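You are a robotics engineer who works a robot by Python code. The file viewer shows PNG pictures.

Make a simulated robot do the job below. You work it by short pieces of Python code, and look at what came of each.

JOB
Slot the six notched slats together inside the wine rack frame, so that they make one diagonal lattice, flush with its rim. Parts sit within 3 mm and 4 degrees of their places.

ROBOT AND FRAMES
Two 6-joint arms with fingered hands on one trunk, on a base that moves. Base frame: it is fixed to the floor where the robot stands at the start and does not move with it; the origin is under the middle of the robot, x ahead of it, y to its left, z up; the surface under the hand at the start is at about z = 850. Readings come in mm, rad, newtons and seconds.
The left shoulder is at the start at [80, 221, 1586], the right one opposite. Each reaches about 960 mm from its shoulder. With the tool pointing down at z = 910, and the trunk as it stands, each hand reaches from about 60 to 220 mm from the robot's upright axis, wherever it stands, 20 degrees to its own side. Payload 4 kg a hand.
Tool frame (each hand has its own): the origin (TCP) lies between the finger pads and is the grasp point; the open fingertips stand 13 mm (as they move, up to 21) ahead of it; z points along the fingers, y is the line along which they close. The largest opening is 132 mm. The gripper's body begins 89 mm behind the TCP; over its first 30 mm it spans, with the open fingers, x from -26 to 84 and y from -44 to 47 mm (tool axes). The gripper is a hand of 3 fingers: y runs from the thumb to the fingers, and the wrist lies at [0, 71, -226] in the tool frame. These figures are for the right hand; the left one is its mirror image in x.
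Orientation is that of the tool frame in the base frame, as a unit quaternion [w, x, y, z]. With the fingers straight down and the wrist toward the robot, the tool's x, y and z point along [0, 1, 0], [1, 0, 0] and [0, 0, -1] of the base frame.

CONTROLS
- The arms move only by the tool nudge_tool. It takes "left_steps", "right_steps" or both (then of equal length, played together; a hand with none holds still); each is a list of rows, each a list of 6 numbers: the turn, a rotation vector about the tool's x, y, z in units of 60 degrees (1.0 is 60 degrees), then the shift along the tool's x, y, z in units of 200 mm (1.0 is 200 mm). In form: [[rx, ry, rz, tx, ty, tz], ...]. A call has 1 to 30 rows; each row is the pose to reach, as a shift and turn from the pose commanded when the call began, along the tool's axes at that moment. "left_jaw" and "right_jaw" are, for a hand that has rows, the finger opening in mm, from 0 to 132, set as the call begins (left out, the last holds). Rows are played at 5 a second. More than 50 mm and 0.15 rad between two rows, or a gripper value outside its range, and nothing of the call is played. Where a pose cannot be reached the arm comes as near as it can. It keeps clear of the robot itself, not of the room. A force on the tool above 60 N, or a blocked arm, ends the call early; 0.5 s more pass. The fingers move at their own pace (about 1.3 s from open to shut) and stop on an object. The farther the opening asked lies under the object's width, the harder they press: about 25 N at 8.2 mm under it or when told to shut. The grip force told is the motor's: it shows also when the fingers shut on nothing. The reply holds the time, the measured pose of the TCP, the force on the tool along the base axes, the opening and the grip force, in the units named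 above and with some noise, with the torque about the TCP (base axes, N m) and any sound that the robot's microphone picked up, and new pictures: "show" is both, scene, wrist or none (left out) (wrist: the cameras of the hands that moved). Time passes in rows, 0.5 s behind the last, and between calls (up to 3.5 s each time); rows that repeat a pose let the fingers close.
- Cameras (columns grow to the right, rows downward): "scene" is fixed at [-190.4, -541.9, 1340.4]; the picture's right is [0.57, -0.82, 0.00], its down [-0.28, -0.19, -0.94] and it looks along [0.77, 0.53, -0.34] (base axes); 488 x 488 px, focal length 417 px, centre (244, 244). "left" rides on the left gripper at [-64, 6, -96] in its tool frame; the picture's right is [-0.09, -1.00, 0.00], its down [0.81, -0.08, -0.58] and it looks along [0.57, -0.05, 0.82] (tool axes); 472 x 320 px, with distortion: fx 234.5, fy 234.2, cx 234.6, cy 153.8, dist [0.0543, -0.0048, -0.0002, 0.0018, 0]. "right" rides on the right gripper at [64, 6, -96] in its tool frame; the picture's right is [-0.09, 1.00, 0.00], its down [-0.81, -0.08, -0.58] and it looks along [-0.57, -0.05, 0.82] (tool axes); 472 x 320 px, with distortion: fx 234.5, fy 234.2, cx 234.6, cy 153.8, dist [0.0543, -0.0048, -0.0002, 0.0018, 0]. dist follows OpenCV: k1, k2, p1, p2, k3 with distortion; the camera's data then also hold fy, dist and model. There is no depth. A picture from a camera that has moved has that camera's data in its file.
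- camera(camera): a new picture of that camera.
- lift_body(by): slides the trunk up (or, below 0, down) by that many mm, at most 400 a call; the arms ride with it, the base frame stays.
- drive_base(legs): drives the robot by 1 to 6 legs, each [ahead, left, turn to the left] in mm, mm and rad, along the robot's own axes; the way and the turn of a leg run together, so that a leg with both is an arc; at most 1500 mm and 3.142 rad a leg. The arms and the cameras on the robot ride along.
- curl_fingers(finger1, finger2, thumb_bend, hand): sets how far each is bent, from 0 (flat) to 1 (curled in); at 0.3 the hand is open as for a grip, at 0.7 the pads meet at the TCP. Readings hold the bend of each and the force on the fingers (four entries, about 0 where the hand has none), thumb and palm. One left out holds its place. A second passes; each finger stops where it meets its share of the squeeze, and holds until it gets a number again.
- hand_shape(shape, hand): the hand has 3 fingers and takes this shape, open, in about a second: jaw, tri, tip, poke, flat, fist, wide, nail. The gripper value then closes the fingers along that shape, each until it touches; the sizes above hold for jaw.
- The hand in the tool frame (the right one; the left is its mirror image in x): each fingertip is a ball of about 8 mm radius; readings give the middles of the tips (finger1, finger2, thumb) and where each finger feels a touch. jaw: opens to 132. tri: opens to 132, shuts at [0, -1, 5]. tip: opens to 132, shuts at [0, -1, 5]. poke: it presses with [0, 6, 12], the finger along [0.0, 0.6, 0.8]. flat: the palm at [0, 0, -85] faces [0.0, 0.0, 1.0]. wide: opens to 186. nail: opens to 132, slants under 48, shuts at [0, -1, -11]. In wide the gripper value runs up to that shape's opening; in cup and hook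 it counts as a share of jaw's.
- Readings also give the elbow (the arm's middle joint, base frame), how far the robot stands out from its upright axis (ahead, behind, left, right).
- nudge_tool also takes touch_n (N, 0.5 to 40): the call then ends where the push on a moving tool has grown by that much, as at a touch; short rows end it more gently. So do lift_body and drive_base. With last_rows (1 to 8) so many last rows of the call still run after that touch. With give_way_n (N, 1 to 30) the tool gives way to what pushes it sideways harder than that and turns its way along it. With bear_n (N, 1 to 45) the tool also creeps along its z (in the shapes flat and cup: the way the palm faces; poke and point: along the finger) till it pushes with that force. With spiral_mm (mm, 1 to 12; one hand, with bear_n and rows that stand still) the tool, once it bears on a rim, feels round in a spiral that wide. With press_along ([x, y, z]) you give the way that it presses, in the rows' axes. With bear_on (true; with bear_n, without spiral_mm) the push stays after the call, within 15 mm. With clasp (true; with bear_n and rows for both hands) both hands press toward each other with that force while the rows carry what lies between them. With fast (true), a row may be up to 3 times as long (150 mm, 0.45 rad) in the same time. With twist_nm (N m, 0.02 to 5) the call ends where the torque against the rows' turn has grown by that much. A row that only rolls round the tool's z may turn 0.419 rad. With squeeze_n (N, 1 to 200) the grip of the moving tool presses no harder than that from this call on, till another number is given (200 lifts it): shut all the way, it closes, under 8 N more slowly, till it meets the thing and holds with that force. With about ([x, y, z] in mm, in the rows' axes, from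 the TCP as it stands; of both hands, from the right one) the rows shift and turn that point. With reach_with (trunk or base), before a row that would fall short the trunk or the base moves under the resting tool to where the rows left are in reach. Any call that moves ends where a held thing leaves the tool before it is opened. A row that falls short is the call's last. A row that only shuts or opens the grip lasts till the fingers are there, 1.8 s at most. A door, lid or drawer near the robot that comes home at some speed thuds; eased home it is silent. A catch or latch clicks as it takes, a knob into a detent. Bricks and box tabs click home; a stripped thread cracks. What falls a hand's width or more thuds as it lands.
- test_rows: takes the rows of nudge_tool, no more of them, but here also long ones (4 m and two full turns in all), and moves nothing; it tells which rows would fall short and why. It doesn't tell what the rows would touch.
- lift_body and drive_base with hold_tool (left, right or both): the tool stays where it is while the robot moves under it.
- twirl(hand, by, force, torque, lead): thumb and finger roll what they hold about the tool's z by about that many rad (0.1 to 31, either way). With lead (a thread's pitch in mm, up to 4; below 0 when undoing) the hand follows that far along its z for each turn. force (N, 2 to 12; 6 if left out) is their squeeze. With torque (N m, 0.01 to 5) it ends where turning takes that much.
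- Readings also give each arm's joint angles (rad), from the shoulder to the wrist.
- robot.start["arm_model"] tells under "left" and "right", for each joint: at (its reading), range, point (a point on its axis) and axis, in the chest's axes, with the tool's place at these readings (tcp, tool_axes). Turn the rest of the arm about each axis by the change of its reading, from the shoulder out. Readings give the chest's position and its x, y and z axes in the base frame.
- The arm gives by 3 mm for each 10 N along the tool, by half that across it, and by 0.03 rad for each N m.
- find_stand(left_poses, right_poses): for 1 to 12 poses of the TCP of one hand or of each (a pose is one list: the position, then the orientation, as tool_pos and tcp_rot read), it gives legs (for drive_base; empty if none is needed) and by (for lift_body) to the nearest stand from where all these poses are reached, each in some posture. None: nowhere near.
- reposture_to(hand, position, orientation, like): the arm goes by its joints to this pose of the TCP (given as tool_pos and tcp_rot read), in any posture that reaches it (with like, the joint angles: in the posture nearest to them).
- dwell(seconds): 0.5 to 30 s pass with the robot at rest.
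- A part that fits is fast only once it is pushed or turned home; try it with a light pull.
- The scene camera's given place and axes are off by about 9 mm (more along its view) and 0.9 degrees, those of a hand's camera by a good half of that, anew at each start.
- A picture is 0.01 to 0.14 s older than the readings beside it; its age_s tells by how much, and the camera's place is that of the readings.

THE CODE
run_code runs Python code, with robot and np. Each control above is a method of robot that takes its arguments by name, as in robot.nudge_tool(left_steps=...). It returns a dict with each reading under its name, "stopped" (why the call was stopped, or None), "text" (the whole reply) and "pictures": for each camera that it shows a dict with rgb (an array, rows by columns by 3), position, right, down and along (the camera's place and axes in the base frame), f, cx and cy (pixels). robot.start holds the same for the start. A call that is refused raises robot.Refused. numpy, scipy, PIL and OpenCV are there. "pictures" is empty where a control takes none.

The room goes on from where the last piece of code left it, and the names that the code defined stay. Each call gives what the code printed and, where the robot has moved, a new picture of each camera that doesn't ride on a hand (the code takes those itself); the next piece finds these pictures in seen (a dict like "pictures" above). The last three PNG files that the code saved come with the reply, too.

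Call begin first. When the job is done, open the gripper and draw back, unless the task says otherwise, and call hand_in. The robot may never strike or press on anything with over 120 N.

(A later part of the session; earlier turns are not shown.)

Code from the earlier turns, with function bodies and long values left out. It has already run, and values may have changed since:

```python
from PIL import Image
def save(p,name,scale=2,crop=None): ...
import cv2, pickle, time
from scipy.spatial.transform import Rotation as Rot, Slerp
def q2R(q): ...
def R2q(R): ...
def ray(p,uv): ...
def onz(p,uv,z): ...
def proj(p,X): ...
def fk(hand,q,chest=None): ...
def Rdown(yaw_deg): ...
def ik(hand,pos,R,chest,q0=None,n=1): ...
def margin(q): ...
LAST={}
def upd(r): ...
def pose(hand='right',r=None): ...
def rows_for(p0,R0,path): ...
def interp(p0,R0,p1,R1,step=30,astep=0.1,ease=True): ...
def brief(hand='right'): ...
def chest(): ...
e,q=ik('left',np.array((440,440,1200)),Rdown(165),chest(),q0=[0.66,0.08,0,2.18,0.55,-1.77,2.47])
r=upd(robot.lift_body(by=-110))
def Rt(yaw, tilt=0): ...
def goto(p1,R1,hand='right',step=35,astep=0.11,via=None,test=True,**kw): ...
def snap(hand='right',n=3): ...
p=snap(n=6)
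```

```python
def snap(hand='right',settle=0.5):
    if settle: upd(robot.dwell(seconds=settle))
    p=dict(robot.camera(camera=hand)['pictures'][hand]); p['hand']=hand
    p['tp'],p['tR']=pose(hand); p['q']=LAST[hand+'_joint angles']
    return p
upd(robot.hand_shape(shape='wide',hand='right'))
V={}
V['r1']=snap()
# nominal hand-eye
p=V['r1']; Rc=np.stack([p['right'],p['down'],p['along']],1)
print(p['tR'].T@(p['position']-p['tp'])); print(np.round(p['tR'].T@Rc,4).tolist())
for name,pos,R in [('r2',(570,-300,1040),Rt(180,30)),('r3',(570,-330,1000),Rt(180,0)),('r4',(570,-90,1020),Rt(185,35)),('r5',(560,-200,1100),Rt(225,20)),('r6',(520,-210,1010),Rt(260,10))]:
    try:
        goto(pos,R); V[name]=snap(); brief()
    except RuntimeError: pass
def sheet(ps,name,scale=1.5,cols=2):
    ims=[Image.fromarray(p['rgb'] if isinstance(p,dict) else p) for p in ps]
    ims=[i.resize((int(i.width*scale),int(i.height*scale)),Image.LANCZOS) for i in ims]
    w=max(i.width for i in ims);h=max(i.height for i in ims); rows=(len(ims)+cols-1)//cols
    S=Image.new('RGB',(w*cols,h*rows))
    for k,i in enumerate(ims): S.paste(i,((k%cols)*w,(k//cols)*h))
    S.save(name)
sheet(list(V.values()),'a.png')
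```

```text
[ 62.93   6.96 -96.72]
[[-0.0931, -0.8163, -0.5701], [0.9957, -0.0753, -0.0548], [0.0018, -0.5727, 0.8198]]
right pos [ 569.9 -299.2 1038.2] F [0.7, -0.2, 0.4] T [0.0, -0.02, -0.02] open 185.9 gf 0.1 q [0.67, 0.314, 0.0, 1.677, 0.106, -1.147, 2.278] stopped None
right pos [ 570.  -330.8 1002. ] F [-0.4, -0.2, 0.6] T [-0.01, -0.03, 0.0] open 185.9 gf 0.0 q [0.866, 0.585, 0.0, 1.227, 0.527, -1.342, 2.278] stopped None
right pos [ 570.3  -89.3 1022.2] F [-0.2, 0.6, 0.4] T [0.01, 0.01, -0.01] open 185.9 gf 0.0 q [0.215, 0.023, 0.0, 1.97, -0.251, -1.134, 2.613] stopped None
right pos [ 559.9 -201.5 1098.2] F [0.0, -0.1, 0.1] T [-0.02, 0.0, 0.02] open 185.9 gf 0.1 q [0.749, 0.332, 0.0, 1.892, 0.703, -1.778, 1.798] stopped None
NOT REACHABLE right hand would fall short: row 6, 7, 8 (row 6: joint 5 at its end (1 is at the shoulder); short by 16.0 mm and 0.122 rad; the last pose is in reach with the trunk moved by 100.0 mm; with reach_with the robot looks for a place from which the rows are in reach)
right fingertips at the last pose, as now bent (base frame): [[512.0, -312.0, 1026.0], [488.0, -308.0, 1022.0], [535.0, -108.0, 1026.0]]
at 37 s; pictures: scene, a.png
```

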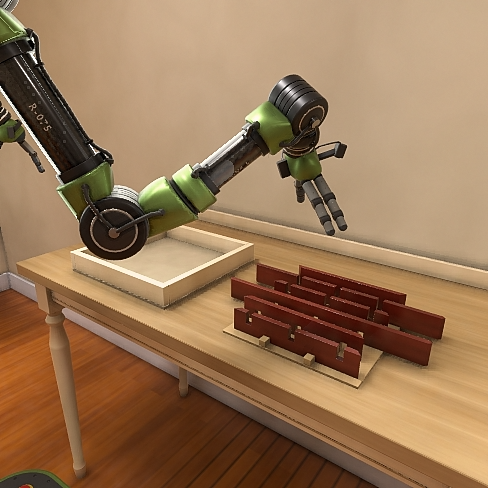

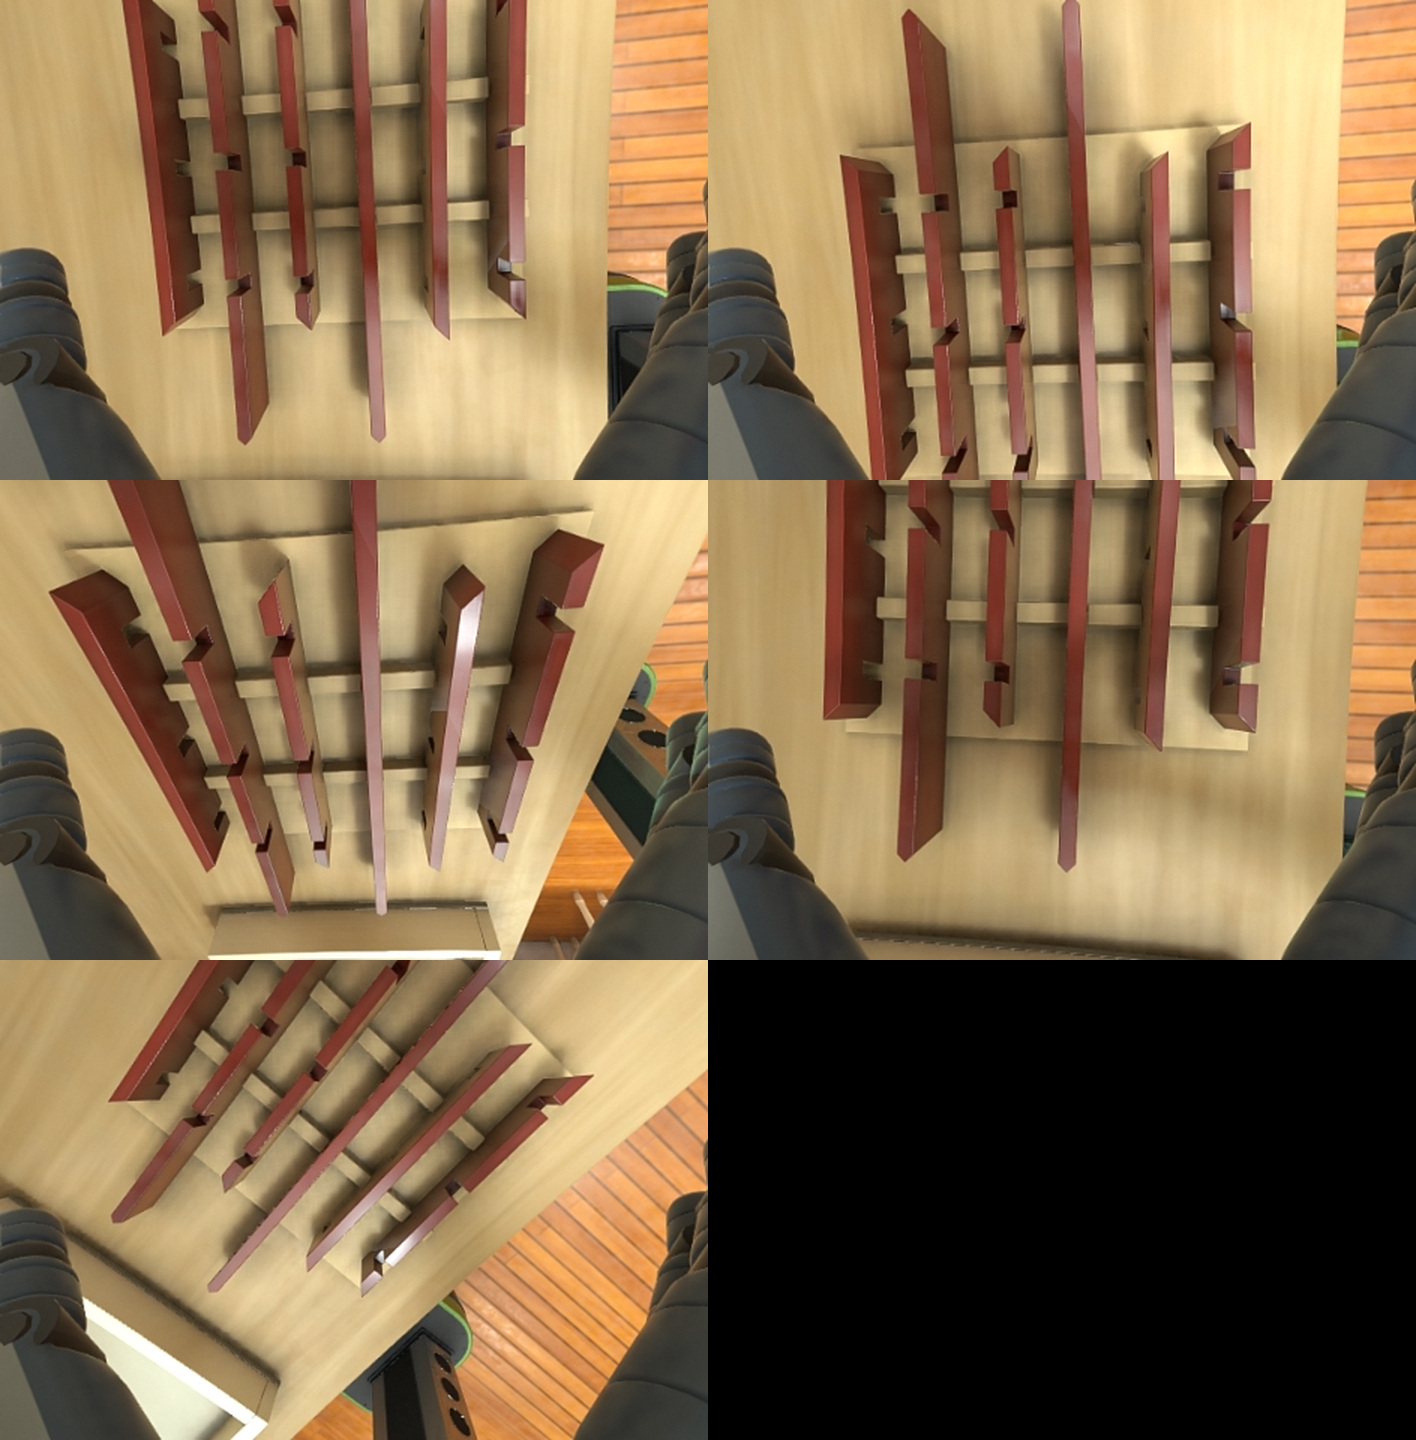

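```python
for name,pos,R in [('f0',(570,60,1100),Rt(210,20)),('f1',(620,300,1150),Rt(215,30)),('f2',(560,380,1060),Rt(225,30)),('f3',(700,250,1050),Rt(225,30)),('f4',(540,230,1030),Rt(270,25)),('f5',(660,380,1030),Rt(300,30)),('f6',(560,230,1020),Rt(315,35))]:
    try:
        goto(pos,R); V[name]=snap(); brief()
    except RuntimeError: pass
sheet([V[k] for k in V if k[0]=='f'],'a.png')
for k,p in V.items():
    Rc=np.stack([p['right'],p['down'],p['along']],1)
    print(k,p['tR'].T@(p['position']-p['tp']),Rot.from_matrix(p['tR'].T@Rc).as_rotvec()*1000)
```

```text
right pos [ 570.3   60.8 1101.6] F [-0.7, 0.8, 0.8] T [0.01, -0.03, -0.02] open 185.9 gf 0.1 q [0.061, 0.093, 0.0, 2.236, 0.14, -1.567, 2.48] stopped None
right pos [ 620.4  300.5 1149.6] F [0.2, 0.4, -0.2] T [0.0, -0.01, 0.02] open 185.9 gf 0.0 q [-0.562, 0.37, 0.0, 1.955, -0.358, -1.552, 2.77] stopped None
right pos [ 560.6  378.4 1059.6] F [-0.3, 1.0, -0.4] T [0.0, -0.02, 0.02] open 185.9 gf 0.0 q [-0.764, 0.199, 0.0, 1.899, -0.391, -1.339, 2.859] stopped None
right pos [ 700.1  250.8 1049.7] F [0.2, 0.4, -0.4] T [0.01, 0.0, 0.02] open 185.9 gf 0.0 q [-0.358, 0.314, 0.0, 1.707, -0.091, -1.178, 2.513] stopped None
right pos [ 539.7  229.2 1030.9] F [-0.2, 0.0, -0.2] T [0.01, 0.03, 0.0] open 185.9 gf 0.0 q [-0.138, -0.079, 0.0, 2.166, 0.635, -1.553, 1.724] stopped None
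right pos [ 660.2  381.  1028.6] F [-1.1, -0.1, 0.1] T [-0.03, -0.04, 0.03] open 185.9 gf 0.1 q [-0.305, 0.353, 0.0, 1.588, 0.792, -1.588, 1.325] stopped None
right pos [ 558.9  231.5 1020.9] F [0.4, 0.4, 1.3] T [0.02, 0.0, -0.03] open 185.9 gf 0.1 q [0.061, 0.079, 0.0, 1.902, 0.984, -2.011, 0.927] stopped None
r1 [ 62.93   6.96 -96.72] [-459.13 -506.98 1606.45]
r2 [ 64.11   6.29 -96.21] [-464.55 -507.39 1604.85]
r3 [ 64.05   6.51 -95.64] [-464.2  -508.34 1609.07]
r4 [ 63.67   5.89 -96.18] [-465.21 -506.84 1604.54]
r5 [ 62.18   5.53 -96.34] [-463.55 -509.17 1606.01]
f0 [ 61.95   7.2  -95.92] [-464.7  -508.3  1607.27]
f1 [ 62.77   5.83 -95.22] [-465.09 -506.62 1605.85]
f2 [ 63.45   5.47 -96.12] [-464.14 -507.08 1606.29]
f3 [ 62.23   6.52 -96.71] [-462.43 -506.76 1604.57]
f4 [ 63.09   5.54 -96.84] [-461.49 -510.02 1604.64]
f5 [ 63.4    6.04 -96.8 ] [-465.86 -507.11 1605.1 ]
f6 [ 63.18   5.54 -96.52] [-466.11 -507.68 1608.3 ]
at 57 s; pictures: scene, a.png
```

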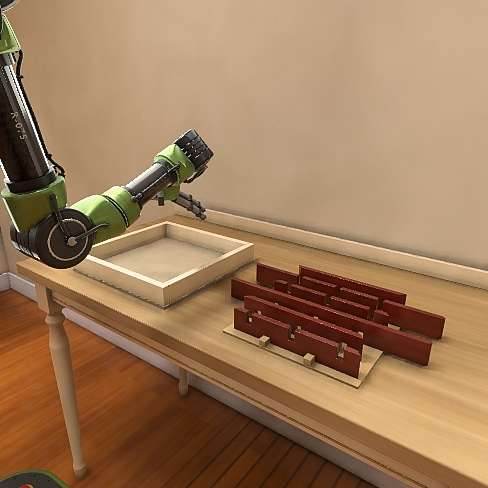

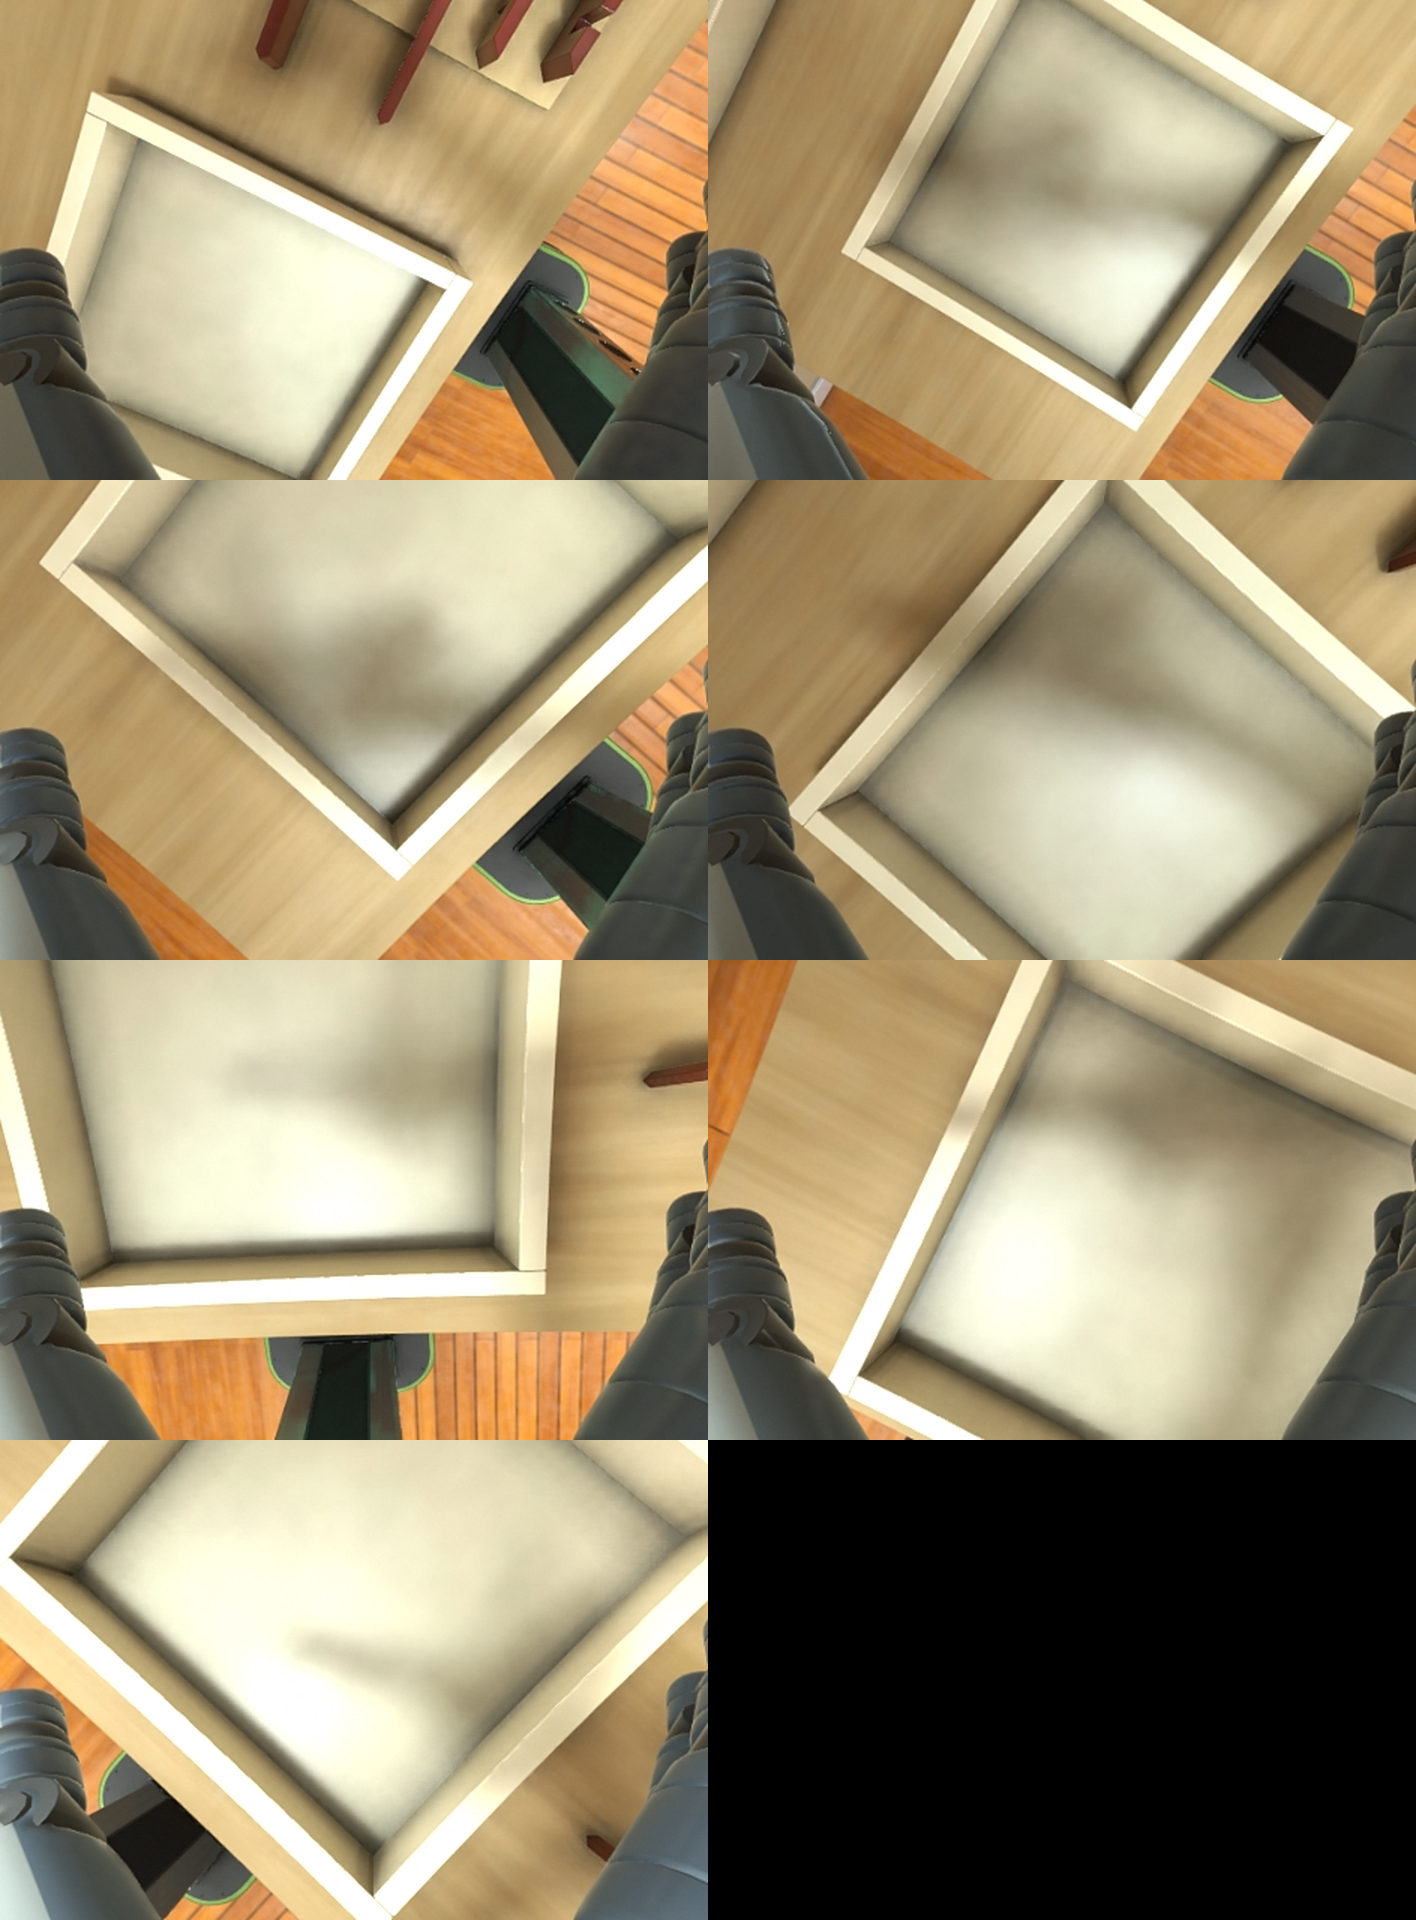

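```python
pickle.dump(V,open('V.pkl','wb'))
def tri(obs):
    A=np.zeros((3,3));b=np.zeros(3)
    for p,uv in obs:
        d=ray(p,uv)[0]; M=np.eye(3)-np.outer(d,d); A+=M; b+=M@p['position']
    X=np.linalg.solve(A,b)
    return X,[round(float(np.linalg.norm(proj(p,X)[0]-uv)),1) for p,uv in obs]
off={'r1':(0,0),'r2':(708,0),'r3':(0,480),'r4':(708,480),'r5':(0,960),'f0':(0,0),'f1':(708,0),'f2':(0,480),'f3':(708,480),'f4':(0,960),'f5':(708,960),'f6':(0,1440)}
def T(**kw): return tri([(V[k],(np.array(v)-off[k]+.5)/1.5-.5) for k,v in kw.items()])
print(T(r1=(526,319),r3=(504,860),r4=(1256,732),r5=(362,1296)))
print(T(r1=(449,339),r3=(440,870),r4=(1161,750),r5=(307,1271)))
print(T(r1=(379,443),r3=(382,915),r4=(1067,872),r5=(210,1291)))
print(T(r1=(311,330),r3=(327,866),r4=(1000,727),r5=(226,1191)))
print(T(r1=(246,445),r3=(284,917),r4=(905,862),r5=(113,1222)))
print(T(r1=(163,336),r3=(208,871),r4=(824,719),r5=(108,1101)))
print(T(r2=(1250,122),r3=(603,545),r5=(593,1076)))
print(T(r2=(1168,152),r3=(484,586),r5=(531,1044)))
print(T(r2=(1007,147),r3=(276,584)))
print(T(r2=(840,155),r3=(50,592)))
print(onz(V['r2'],[((908-708)/1.5,9/1.5),((1071-708)/1.5,-2/1.5)],905))
print('frame')
print(T(f0=(447,286),f1=(1326,135),f4=(519,1268),f6=(374,1893)))
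print(T(f1=(1130,404),f2=(396,851),f5=(860,1378),f6=(10,1557)))
print(T(f1=(866,247),f2=(72,564),f3=(816,811)))
print(T(f0=(106,121),f3=(1108,478)))
print('floor',T(f1=(1290,142),f4=(496,1248),f6=(374,1855),f2=(677,540)),T(f1=(1123,381),f2=(391,821),f5=(897,1339),f6=(76,1574)))
save(V['r2'],'a.png',5,(120,60,380,260))
```

```text
(array([450.62, -73.96, 901.08]), [1.0, 0.5, 0.6, 1.4])
(array([509.23, -60.67, 901.06]), [0.6, 0.4, 0.2, 0.7])
(array([569.96,  20.82, 901.53]), [1.1, 0.6, 1.1, 1.8])
(array([617.5 , -74.4 , 899.49]), [0.9, 0.8, 0.6, 1.6])
(array([679.98,  18.23, 900.42]), [0.5, 0.3, 1.1, 1.1])
(array([737.63, -77.67, 900.24]), [0.4, 1.2, 0.9, 0.6])
(array([ 444.8 , -347.72,  904.5 ]), [0.8, 0.3, 0.7])
(array([ 498.86, -334.  ,  904.64]), [0.5, 0.5, 0.6])
(array([ 608.51, -346.45,  907.24]), [0.2, 0.2])
(array([ 727.56, -350.79,  904.79]), [0.2, 0.3])
[[ 666.38 -441.57  905.  ]
 [ 557.31 -437.81  905.  ]]
frame
(array([446.98, 125.55, 901.86]), [0.5, 3.6, 1.2, 4.6])
(array([459.13, 453.47, 905.36]), [1.4, 3.4, 1.8, 1.3])
(array([783.14, 447.36, 905.05]), [2.1, 1.7, 1.6])
(array([777.14, 120.44, 898.77]), [2.5, 2.9])
floor (array([447.74, 125.78, 855.32]), [0.5, 1.3, 3.2, 1.3]) (array([461.76, 452.74, 857.81]), [1.3, 1.2, 1.7, 1.7])
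at 57 s; pictures: a.png
```

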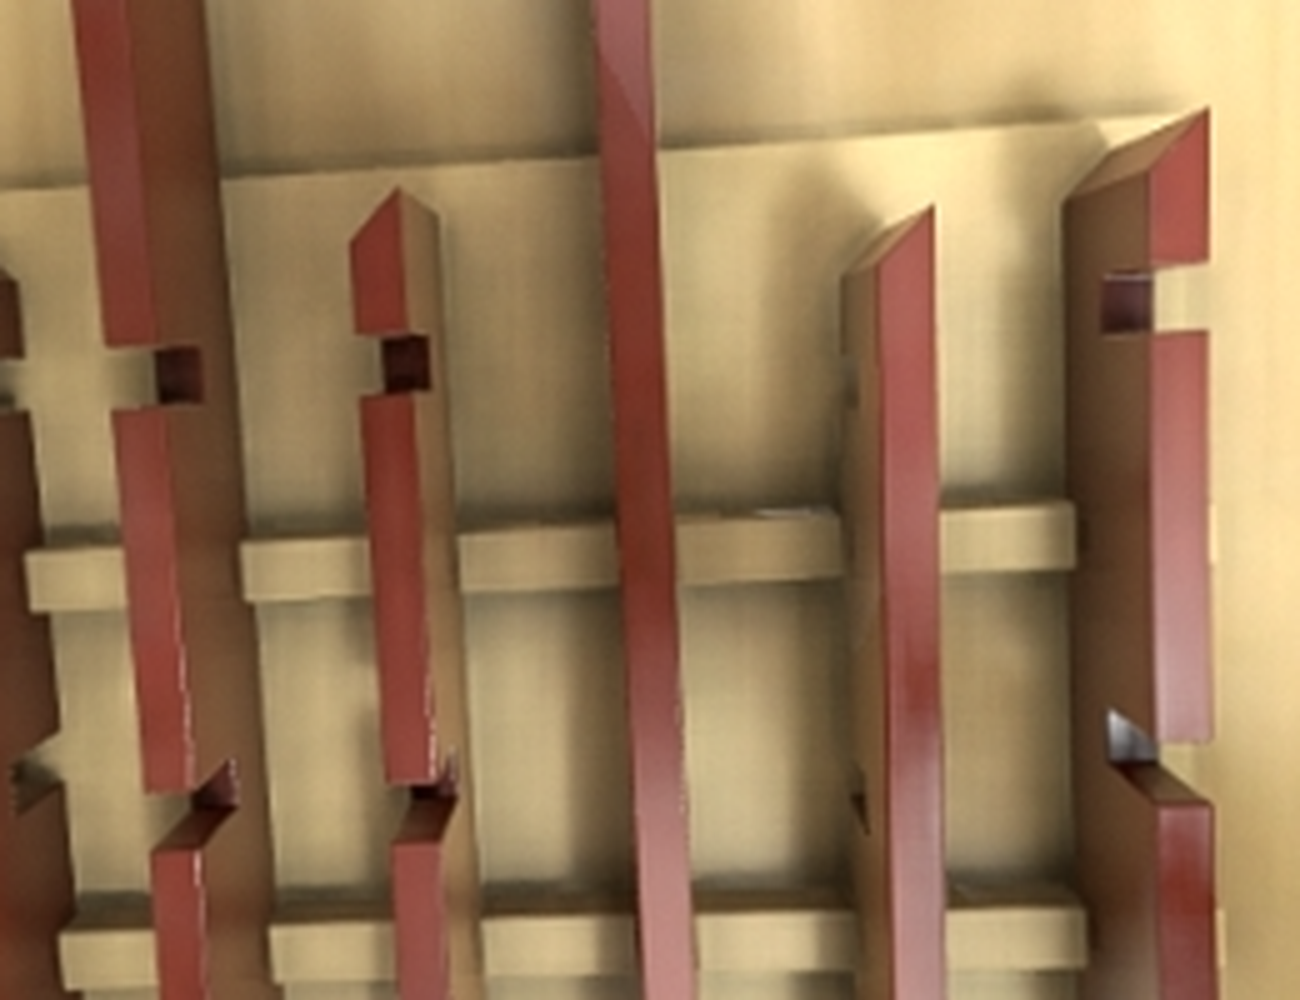

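```python
src=r'''
import numpy as np, cv2
from scipy.spatial.transform import Rotation as Rot
from scipy.optimize import least_squares
from scipy.ndimage import map_coordinates, gaussian_filter
from PIL import Image, ImageDraw
KIND={'S1':('s','up'),'S2':('s','dn'),'S3':('l','dn'),'S4':('s','up'),'S5':('l','up'),'S6':('s','dn')}
def slat_geo(name,D):
    t,h,w,s,Ls,Ll=D; kind,side=KIND[name]; L=(Ls if kind=='s' else Ll)/2; a=t/2
    zn,zo=(0,-h) if side=='up' else (-h,0); zm=-h/2
    def end(sg): return [(sg*L,a),(sg*(L-t),-a)] if kind=='s' else [(sg*(L-a),a),(sg*L,0),(sg*(L-a),-a)]
    polys=[end(-1)+[(-s-w/2,-a),(-s-w/2,a)],[(-s+w/2,a),(-s+w/2,-a),(-w/2,-a),(-w/2,a)],[(w/2,a),(w/2,-a),(s-w/2,-a),(s-w/2,a)],[(s+w/2,a),(s+w/2,-a)]+end(1)[::-1]]
    E=[];Z=[]
    for P in polys:
        for i in range(len(P)): E.append([(*P[i],zn),(*P[(i+1)%len(P)],zn)]); Z.append('top' if zn==0 else 'bot')
    O=end(-1)+end(1)[::-1]
    for i in range(len(O)): E.append([(*O[i],zo),(*O[(i+1)%len(O)],zo)]); Z.append('top' if zo==0 else 'bot')
    for q in O: E.append([(*q,0),(*q,-h)]); Z.append('v')
    pieces=[(P,-h,0) for P in polys]
    for c in(-s,0,s):
        P=[(c-w/2,a),(c-w/2,-a),(c+w/2,-a),(c+w/2,a)]
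        pieces.append((P,min(zm,zo),max(zm,zo)))
        for i in range(4):
            E.append([(*P[i],zn),(*P[i],zm)]); Z.append('v')
            E.append([(*P[i],zm),(*P[(i+1)%4],zm)]); Z.append('n')
    return np.array(E,float),Z,pieces
def frame_geo(F):
    a,b,wl,hf=F; a/=2;b/=2
    I=[(-a,-b),(a,-b),(a,b),(-a,b)]; O=[(-a-wl,-b-wl),(a+wl,-b-wl),(a+wl,b+wl),(-a-wl,b+wl)]
    E=[];Z=[]
    for i in range(4):
        j=(i+1)%4
        E+=[[(*I[i],0),(*I[j],0)],[(*O[i],0),(*O[j],0)],[(*I[i],-hf),(*I[j],-hf)]]; Z+=['top','top','bot']
    pieces=[([I[i],O[i],O[(i+1)%4],I[(i+1)%4]],-hf-5,0) for i in range(4)]
    return np.array(E,float),Z,pieces
def objRT(x):
    # x,y,z,yaw(deg),lean about u (deg),pitch about v (deg)
    return Rot.from_euler('ZYX',[x[3],x[5],x[4]],degrees=True).as_matrix(),np.array(x[:3],float)
def RT2x(R,t):
    e=Rot.from_matrix(R).as_euler('ZYX',degrees=True); return np.r_[t,e[0],e[2],e[1]]
def planes(piece):
    P,z0,z1=piece; P=np.array(P,float); c=P.mean(0); N=[(0,0,1),(0,0,-1)];d=[z1,-z0]
    for i in range(len(P)):
        e=P[(i+1)%len(P)]-P[i]; n=np.array([e[1],-e[0]])/np.linalg.norm(e)
        if n@(P[i]-c)<0:n=-n
        N.append((*n,0)); d.append(n@P[i])
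    return np.array(N,float),np.array(d)
def occluded(C,X,R,t,pieces,eps=0.15):
    c=R.T@(C-t); x=(X-t)@R; occ=np.zeros(len(X),bool)
    for pc in pieces:
        N,d=planes(pc); d=d-eps
        f0=N@c-d; f1=x@N.T-d; den=f0-f1
        with np.errstate(divide='ignore',invalid='ignore'): s=f0/den
        lo=np.where(den>0,s,-np.inf).max(1); hi=np.where(den<0,s,np.inf).min(1)
        occ|=(np.maximum(lo,0)<np.minimum(hi,1))
    return occ
def cproj(Rc,C,X,p,fs=0):
    c=(X-C)@Rc; z=np.maximum(c[:,2],1e-3); x=c[:,0]/z; y=c[:,1]/z
    k1,k2,p1,p2,k3=p.get('dist',np.zeros(5)); r2=np.minimum(x*x+y*y,4); f=1+k1*r2+k2*r2**2
    xd=x*f+2*p1*x*y+p2*(r2+2*x*x); yd=y*f+p1*(r2+2*y*y)+2*p2*x*y
    return np.stack([xd*p['f']*(1+fs)+p['cx'],yd*p.get('fy',p['f'])*(1+fs)+p['cy']],1)
'''
open('geo.py','w').write(src); exec(src)
RC0=Rot.from_rotvec([-0.464,-0.5077,1.606]).as_matrix(); TC0=np.array([63.2,6.,-96.3])
def campose(p,M,vk=None):
    if p.get('src',M.get('src','pic'))=='pic':
        Rc=np.stack([p['right'],p['down'],p['along']],1); U,_,Vt=np.linalg.svd(Rc); Rc=U@Vt; C=np.array(p['position'],float)
    else: Rc=p['tR']@RC0; C=p['tp']+p['tR']@TC0
    he=M['he_'+p['hand']]; d=M.get('v_'+str(vk),np.zeros(6))
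    C=C+Rc@he[:3]+d[:3]
    Rc=Rot.from_rotvec(d[3:]/1000).as_matrix()@Rc@Rot.from_rotvec(he[3:6]/1000).as_matrix()
    return Rc,C,he[6]/1000
def geo(o,M): return frame_geo(M['FD'].copy()) if o=='F' else slat_geo(o[:2],M['D'])
def samples(p,M,vk,objs,occ_objs=None,spacing=3.0,types=('top','v','n','bot')):
    Rc,C,fs=campose(p,M,vk); out=[]
    G={o:geo(o,M) for o in set(objs)|set(occ_objs or [])}
    for o in G:
        E,Z,_=G[o]; R,t=objRT(M[o]); W=E@R.T+t
        for i in range(len(E)):
            ln=np.linalg.norm(W[i,1]-W[i,0]); dist=max(60,np.linalg.norm(np.linspace(W[i,0],W[i,1],9)-C,axis=1).min())
            n=max(2,int(ln/dist*p['f']/spacing*2)); mg=min(0.3,1.8*dist/p['f']/ln)
            s=np.linspace(mg,1-mg,n); X=W[i,0]+s[:,None]*(W[i,1]-W[i,0])
            ok=((X-C)@Rc[:,2]>15)
            uv=cproj(Rc,C,X,p,fs); uv2=cproj(Rc,C,X+(W[i,1]-W[i,0])/ln*.1,p,fs); tg=uv2-uv; sc=np.linalg.norm(tg,axis=1)+1e-9; tg/=sc[:,None]
            H,Wd=p['rgb'].shape[:2]
            ok&=(uv[:,0]>4)&(uv[:,0]<Wd-5)&(uv[:,1]>4)&(uv[:,1]<H-5)&(sc*ln*10>2.5)
            for k in np.where(ok)[0]: out.append((o,i,s[k],X[k],uv[k],np.array([-tg[k,1],tg[k,0]]),Z[i],k%2==0))
    if not out: return []
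    X=np.array([a[3] for a in out]); occ=np.zeros(len(X),bool)
    for o in G:
        R,t=objRT(M[o]); occ|=occluded(C,X,R,t,G[o][2])
    out=[a for a,b in zip(out,occ) if not b]
    if p.get('mask') is not None: out=[a for a in out if not p['mask'][int(round(a[4][1])),int(round(a[4][0]))]]
    return out
from scipy.spatial import cKDTree
def measure(p,S,objs,rad=2.5,types=('top','v','n','bot'),gmin=6,sep=2.6):
    if not S: return []
    if 'lin' not in p: p['lin']=[gaussian_filter(p['rgb'][...,c].astype(float),0.5) for c in range(3)]
    uv=np.array([a[4] for a in S]); nn=np.array([a[5] for a in S]); tree=cKDTree(uv)
    keep=[]
    for i,nb in enumerate(tree.query_ball_point(uv,max(sep,rad)+0.5)):
        a=S[i]
        if a[0] not in objs or a[6] not in types or not a[7]: continue
        bad=False
        for j in nb:
            if S[j][:2]!=a[:2] and abs(nn[j]@nn[i])>0.8 and 0.3<abs((uv[j]-uv[i])@nn[i])<sep: bad=True;break
        if not bad: keep.append(i)
    if not keep: return []
    uv=uv[keep];nn=nn[keep]; tg=np.stack([nn[:,1],-nn[:,0]],1)
    ds=np.arange(-rad-1,rad+1.01,0.25); prof=0
    for a in(-0.7,0,0.7):
        P=uv[:,None]+ds[None,:,None]*nn[:,None]+a*tg[:,None]
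        prof=prof+np.stack([map_coordinates(c,[P[...,1],P[...,0]],order=3,mode='nearest',prefilter=False) for c in p['lin']],-1)/3
    g=np.linalg.norm(prof[:,4:]-prof[:,:-4],axis=-1); dd=ds[2:-2]
    res=[]
    for n,i in enumerate(keep):
        gi=g[n]; pk=np.where((gi[1:-1]>gi[:-2])&(gi[1:-1]>=gi[2:]))[0]+1
        pk=pk[gi[pk]>gmin]
        if not len(pk): continue
        k=pk[np.argmax(gi[pk]*np.exp(-0.5*(dd[pk]/rad)**2))]
        o=dd[k]+0.25*0.5*(gi[k-1]-gi[k+1])/(gi[k-1]-2*gi[k]+gi[k+1])
        a=S[i]; res.append((a[0],a[1],a[2],uv[n]+o*nn[n],nn[n],min(1,gi[k]/25)*(0.4 if a[6]=='bot' else 1)*(2 if False else 1),o))
    return res
def fit(M,views,free,objs_of,rads=(5,3,2),types=('top','v','n','bot'),verbose=True,occ_of=None,prior0=None):
    # free: {key:[sigma per component (0=fixed)]}, priors about the values at entry (views: about 0)
    M0={k:(np.zeros(6) if k.startswith('v_') else np.array(M[k],float)) for k in free}
    if prior0: M0.update(prior0)
    for k in free:
        if k not in M: M[k]=np.zeros(6)
    idx=[(k,i,s) for k,sg in free.items() for i,s in enumerate(sg) if s>0]
    for rad in rads:
        obs={}
        for vk,p in views.items():
            objs=objs_of(vk); m=measure(p,samples(p,M,vk,objs,occ_of(vk) if occ_of else None),objs,rad,types)
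            d={}
            for o in objs:
                mm=[a for a in m if a[0]==o]
                if mm: d[o]=[np.array([a[j] for a in mm]) for j in range(1,6)]
            obs[vk]=d
        def resid(x,split=False):
            MM=dict(M)
            for k in free: MM[k]=np.array(M[k],float)
            for (k,i,s),v in zip(idx,x): MM[k][i]=v
            Wd={}; rs=[]; det={}
            for vk,d in obs.items():
                p=views[vk]; Rc,C,fs=campose(p,MM,vk)
                for o,(ei,s,uv,nn,w) in d.items():
                    if o not in Wd: R,t=objRT(MM[o]); Wd[o]=geo(o,MM)[0]@R.T+t
                    W=Wd[o][ei]; X=W[:,0]+s[:,None]*(W[:,1]-W[:,0])
                    e=((cproj(Rc,C,X,p,fs)-uv)*nn).sum(1); det[(vk,o)]=e
                    e=e*w; c=0.25*rad/2
                    rs.append(np.sign(e)*c*np.sqrt(np.log1p((e/c)**2))/0.6)
            if split: return det
            rs.append(np.array([(v-M0[k][i])/s for (k,i,s),v in zip(idx,x)]))
            return np.concatenate(rs)
        x0=np.array([M[k][i] for k,i,s in idx],float)
        sol=least_squares(resid,x0,method='lm' ,max_nfev=8*(len(x0)+1),x_scale='jac',diff_step=None)
        for k in free: M[k]=np.array(M[k],float)
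        for (k,i,s),v in zip(idx,sol.x): M[k][i]=v
        det=resid(sol.x,True); e=np.concatenate(list(det.values()))
        if verbose: print('rad',rad,'n',len(e),'med|e|',np.round(np.median(abs(e)),3),'out',np.round(np.mean(abs(e)>1),2))
    try:
        sd=np.sqrt(np.diag(np.linalg.inv(sol.jac.T@sol.jac))); SD={}
        for (k,i,s),v in zip(idx,sd): SD.setdefault(k,np.zeros(len(M[k])))[i]=v
    except Exception: SD={}
    return SD,det
def overlay(p,M,vk,objs,scale=3,crop=None):
    im=Image.fromarray(p['rgb']).resize((p['rgb'].shape[1]*scale,p['rgb'].shape[0]*scale),Image.LANCZOS); dr=ImageDraw.Draw(im)
    for a in samples(p,M,vk,objs,spacing=3):
        u,v=(a[4]+.5)*scale-.5; dr.ellipse([u-.7,v-.7,u+.7,v+.7],fill=(0,255,255) if a[0]!='F' else (0,0,255))
    if crop: im=im.crop([c*scale for c in crop])
    return np.array(im)
from PIL import ImageDraw
mk=Image.new('L',(472,320)); d=ImageDraw.Draw(mk)
d.polygon([(0,158),(38,162),(52,185),(62,245),(115,320),(0,320)],fill=1); d.polygon([(472,110),(462,115),(460,148),(438,156),(432,190),(424,235),(374,320),(472,320)],fill=1)
MASKW=np.array(mk)>0
for p in V.values(): p['mask']=MASKW
M={'he_right':np.zeros(7),'he_left':np.zeros(7),'D':np.array([12,48,14,100,274,460.]),'FD':np.array([328,328,15,48.]),'src':'pic'}
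def init(a,b,sg):
    a=np.array(a);b=np.array(b); yaw=np.degrees(np.arctan2(*(a-b)[::-1])); c=(a+b)/2
    if sg<0: yaw-=180
    n=np.array([-np.sin(np.radians(yaw)),np.cos(np.radians(yaw))])
    return np.r_[c-n*6*abs(sg),903,yaw,0,0]
M['S1']=init((450.6,-74),(444.8,-347.7),1); M['S2']=init((509.2,-60.7),(498.9,-334),1); M['S3']=init((570,20.8),(557.3,-439),0)
M['S4']=init((617.5,-74.4),(608.5,-346.5),1); M['S5']=init((680,18.2),(666.4,-442),0); M['S6']=init((737.6,-77.7),(727.6,-350.8),-1)
M['F']=np.array([616.5,286.7,903,-1.6,0,0])
SL=['S1','S2','S3','S4','S5','S6']
objs_of=lambda vk: SL if vk[0]=='r' else (['F'] if vk!='f0' else ['F']+SL)
t=time.time()
free={'he_right':[5,5,5,10,10,10,0],'D':[0,0,0,3,5,5],'F':[10,10,5,2,0,0],'FD':[5,5,2,0]}
for s in SL: free[s]=[5,5,3,2,0,0]
SD,det=fit(M,V,free,objs_of,rads=(5,4),types=('top',))
print(time.time()-t)
for k in free: print(k,M[k])
sheet([overlay(V[k],M,k,objs_of(k),2) for k in('r2','r3','f1','f6')],'a.png',1)
```

```text
rad 5 n 6765 med|e| 0.267 out 0.07
rad 4 n 6887 med|e| 0.257 out 0.08
18.45271921157837
he_right [ 0.03 -2.74 -3.02 -8.39 -7.35  0.69  0.  ]
D [ 12.    48.    14.   100.2  276.57 465.27]
F [618.49 288.62 907.91  -1.67   0.     0.  ]
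FD [329.45 328.41  17.75  48.  ]
S1 [ 454.89 -211.77  904.72   88.52    0.      0.  ]
S2 [ 509.62 -195.33  899.41   87.59    0.      0.  ]
S3 [ 565.7  -206.91  898.7    88.32    0.      0.  ]
S4 [ 620.94 -212.24  904.46   88.29    0.      0.  ]
S5 [ 675.8  -214.02  904.47   88.23    0.      0.  ]
S6 [ 731.05 -215.56  903.94  -91.81    0.      0.  ]
at 57 s; pictures: a.png
```

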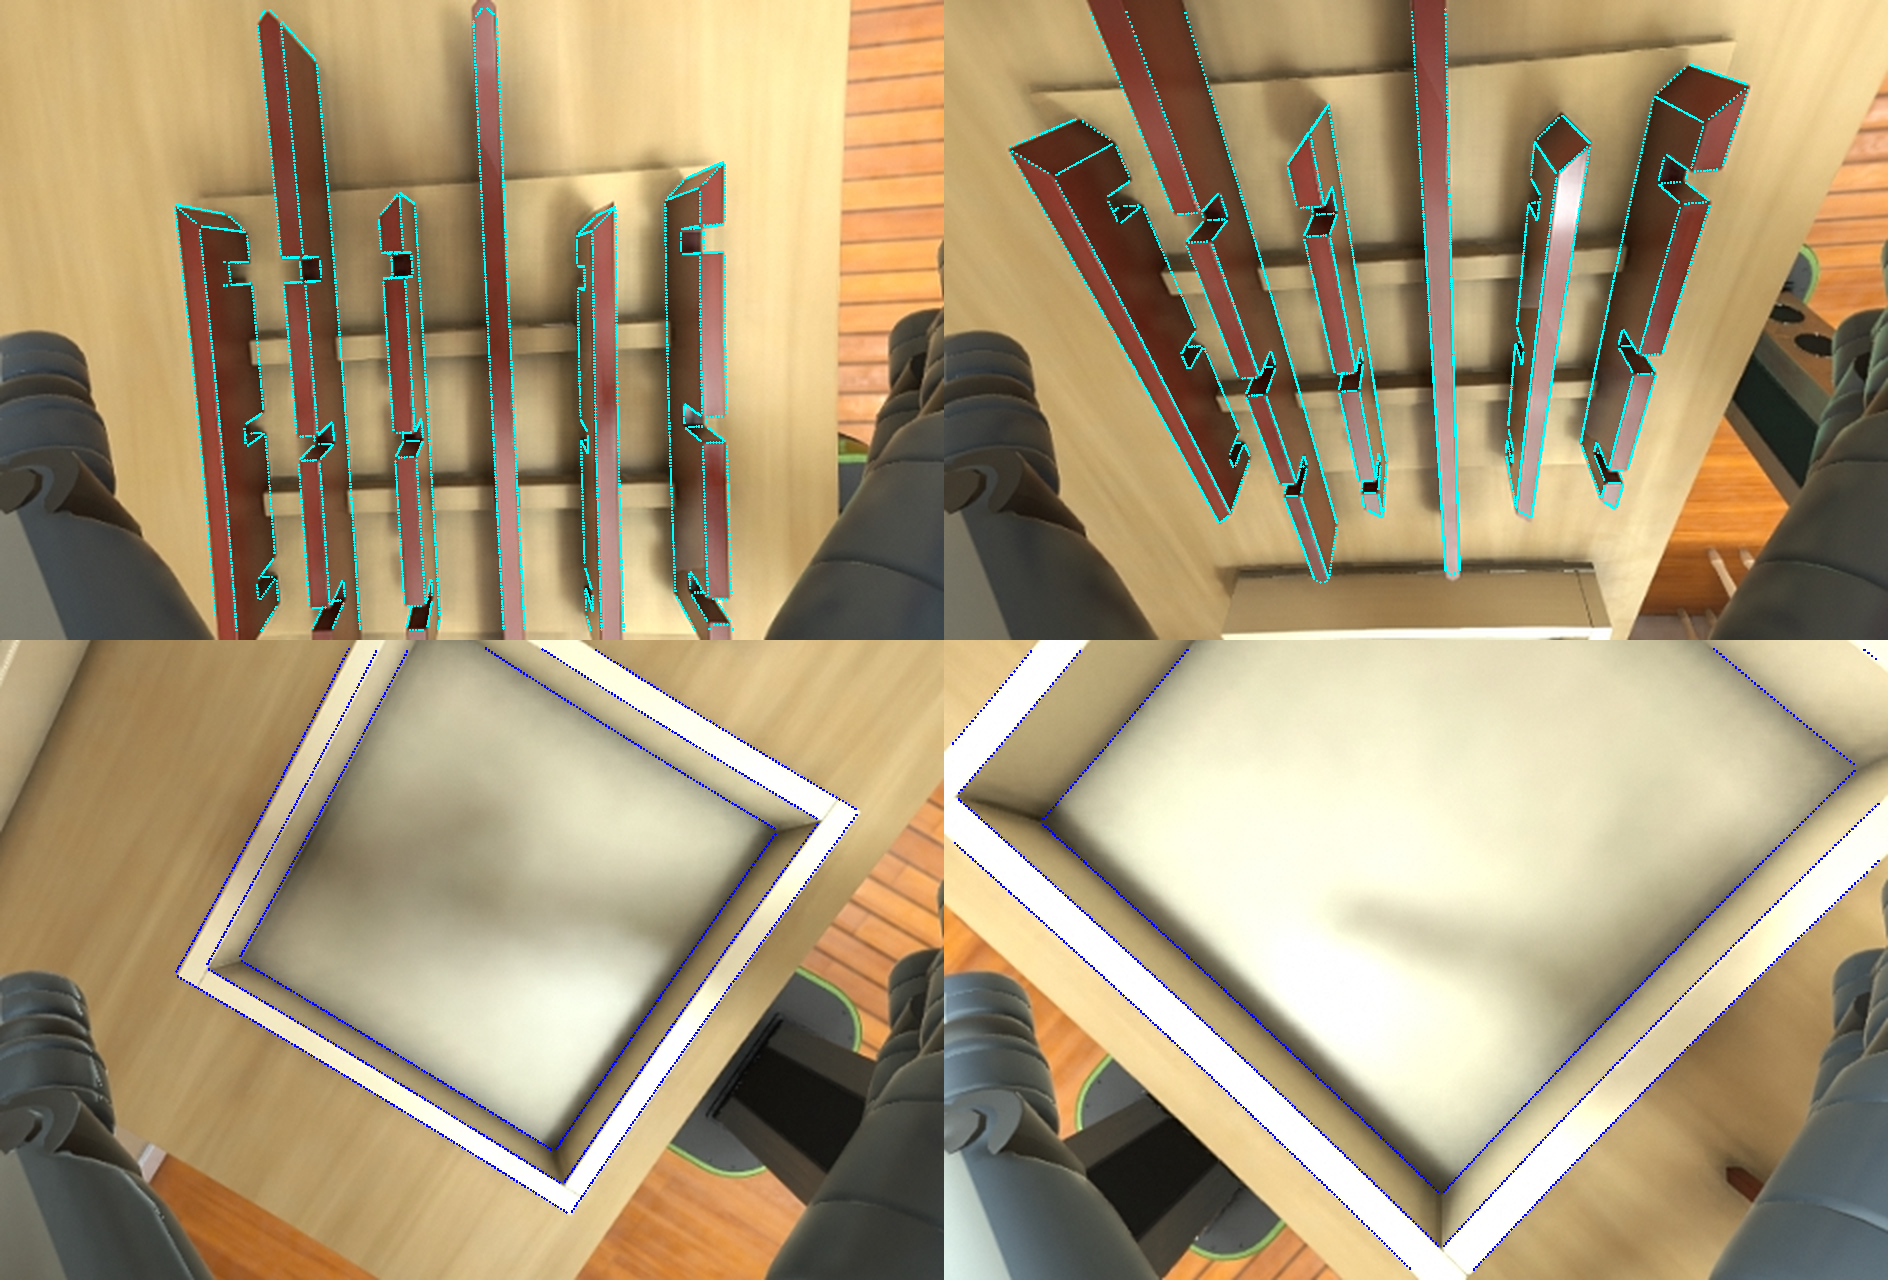

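```python
import copy
for s in ('S2','S3'): M[s][2]=904.5
M['S3'][1]-=2; M['S2'][1]-=2
free={'he_right':[5,5,5,10,10,10,0],'D':[1,3,1,3,5,5],'F':[10,10,5,2,0,0],'FD':[5,5,2,3]}
for s in SL: free[s]=[5,5,1,2,1,0]
for k in V: free['v_'+k]=[.7,.7,.7,1.5,1.5,1.5]
t=time.time()
SD,det=fit(M,V,free,objs_of,rads=(3,2,1.5))
print(time.time()-t)
for k in free: print(k,M[k],SD[k] if k[0]!='v' else '')
# compare with the tool readings
for k,p in V.items():
    Rc,C,_=campose(p,M,k); print(k,p['tR'].T@(C-p['tp']),Rot.from_matrix(RC0.T@p['tR'].T@Rc).as_rotvec()*1000)
```

```text
rad 3 n 11252 med|e| 0.145 out 0.06
rad 2 n 11261 med|e| 0.142 out 0.04
rad 1.5 n 11142 med|e| 0.138 out 0.03
40.09317135810852
he_right [ 0.41 -2.08 -2.92 -7.17 -7.48 -2.9   0.  ] [0.48 0.42 0.8  0.67 0.85 1.24 0.  ]
D [ 11.48  49.9   13.52 100.25 276.24 464.99] [0.04 0.34 0.1  0.22 0.6  1.02]
F [618.22 288.56 907.61  -1.47   0.     0.  ] [0.45 0.45 1.12 0.07 0.   0.  ]
FD [329.43 329.02  17.71  47.73] [0.67 0.66 0.05 0.21]
S1 [ 454.46 -211.8   904.57   88.57   -0.25    0.  ] [0.52 0.47 0.46 0.08 0.2  0.  ]
S2 [ 510.25 -197.9   904.66   87.75   -0.55    0.  ] [0.49 0.48 0.52 0.07 0.22 0.  ]
S3 [ 565.1  -210.09  904.32   88.49    0.14    0.  ] [0.5  0.82 0.7  0.07 0.2  0.  ]
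S4 [ 620.48 -211.66  904.59   88.5     0.13    0.  ] [0.54 0.51 0.45 0.07 0.17 0.  ]
S5 [ 675.5  -213.02  904.35   88.48   -0.32    0.  ] [0.6  0.54 0.44 0.07 0.19 0.  ]
S6 [ 730.38 -214.52  904.4   -91.54    0.85    0.  ] [0.69 0.58 0.48 0.08 0.25 0.  ]
v_r1 [ 0.19  0.42 -0.69  0.25  0.83  0.27] 
v_r2 [-0.23 -0.06  0.72  0.3  -0.23 -1.27] 
v_r3 [ 0.05 -0.12 -0.19  0.25 -0.54  1.32] 
v_r4 [-0.26  0.3  -0.64  0.71  0.73 -0.41] 
v_r5 [-0.21 -0.2   0.31 -0.87  0.47 -0.16] 
v_f0 [ 0.4   0.18  0.2   0.82 -0.83  1.48] 
v_f1 [ 0.49 -0.27  0.51  0.14 -1.14 -0.28] 
v_f2 [-0.43 -0.12  0.22 -0.36  0.89  1.04] 
v_f3 [ 0.15 -0.35  0.06  0.02  0.59 -1.48] 
v_f4 [ 0.22  0.03 -0.46 -0.45 -0.17 -0.92] 
v_f5 [-0.58  0.6  -0.17  1.8  -0.06 -0.34] 
v_f6 [ 0.26 -0.43 -0.01  0.96 -0.09  0.72] 
r1 [ 65.54   7.5  -97.53] [-3.95 -9.15 -4.09]
r2 [ 67.86   7.24 -98.  ] [-7.65 -6.95 -2.51]
r3 [ 67.49   7.19 -96.64] [-7.73 -8.32 -1.39]
r4 [ 66.37   6.84 -97.02] [-8.15 -5.1  -3.38]
r5 [ 65.61   6.55 -97.82] [-7.48 -7.78 -2.73]
f0 [ 65.38   7.49 -97.28] [-8.29 -8.48 -3.24]
f1 [ 66.78   6.3  -96.62] [-6.66 -7.23 -2.49]
f2 [ 66.69   6.58 -97.61] [-7.18 -6.11 -3.48]
f3 [ 65.9    7.38 -97.78] [-6.08 -7.1  -3.12]
f4 [ 66.41   6.23 -97.52] [-7.06 -9.67 -4.1 ]
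f5 [ 66.46   5.95 -97.94] [-7.13 -7.4  -2.99]
f6 [ 66.4    6.75 -97.77] [-7.54 -7.58 -0.87]
at 57 s; pictures: none, as the robot has not moved
```

```python
def look_pose(target,yaw,tilt,dist):
    R=Rt(yaw,tilt); Rc=R@RC0; C=np.array(target,float)-Rc[:,2]*dist
    return C-R@TC0,R
todo=[('f7',(470,140,907),290,15,160),('f8',(760,135,907),250,15,160),('f9',(765,435,907),235,15,160),('fa',(475,440,907),240,15,160),
      ('r7',(660,-10,904),190,15,165),('r8',(520,-110,904),190,15,150),('r9',(520,-300,904),180,15,150),('ra',(650,-390,904),170,20,160),('rb',(680,-230,904),180,15,150),('rc',(600,-200,904),240,5,170)]
for name,tg,yaw,tilt,dist in todo:
    pos,R=look_pose(tg,yaw,tilt,dist); print(name,pos)
    p0,R0=pose()
    try:
        goto(pos,R); V[name]=snap(); V[name]['mask']=MASKW
    except RuntimeError: pass
sheet([V[k[0]] for k in todo if k[0] in V],'a.png',1.25,3)
```

```text
f7 [488.28 144.1  947.75]
f8 [776.63 126.39 947.75]
f9 [778.84 422.38 947.75]
fa [489.88 428.63 947.75]
r7 [660.9  -30.44 949.44]
r8 [ 520.78 -125.25  935.37]
r9 [ 518.12 -315.16  935.37]
ra [ 645.04 -404.31  946.21]
rb [ 678.12 -245.16  935.37]
rc [ 624.83 -217.72  949.55]
at 90 s; pictures: scene, a.png
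```

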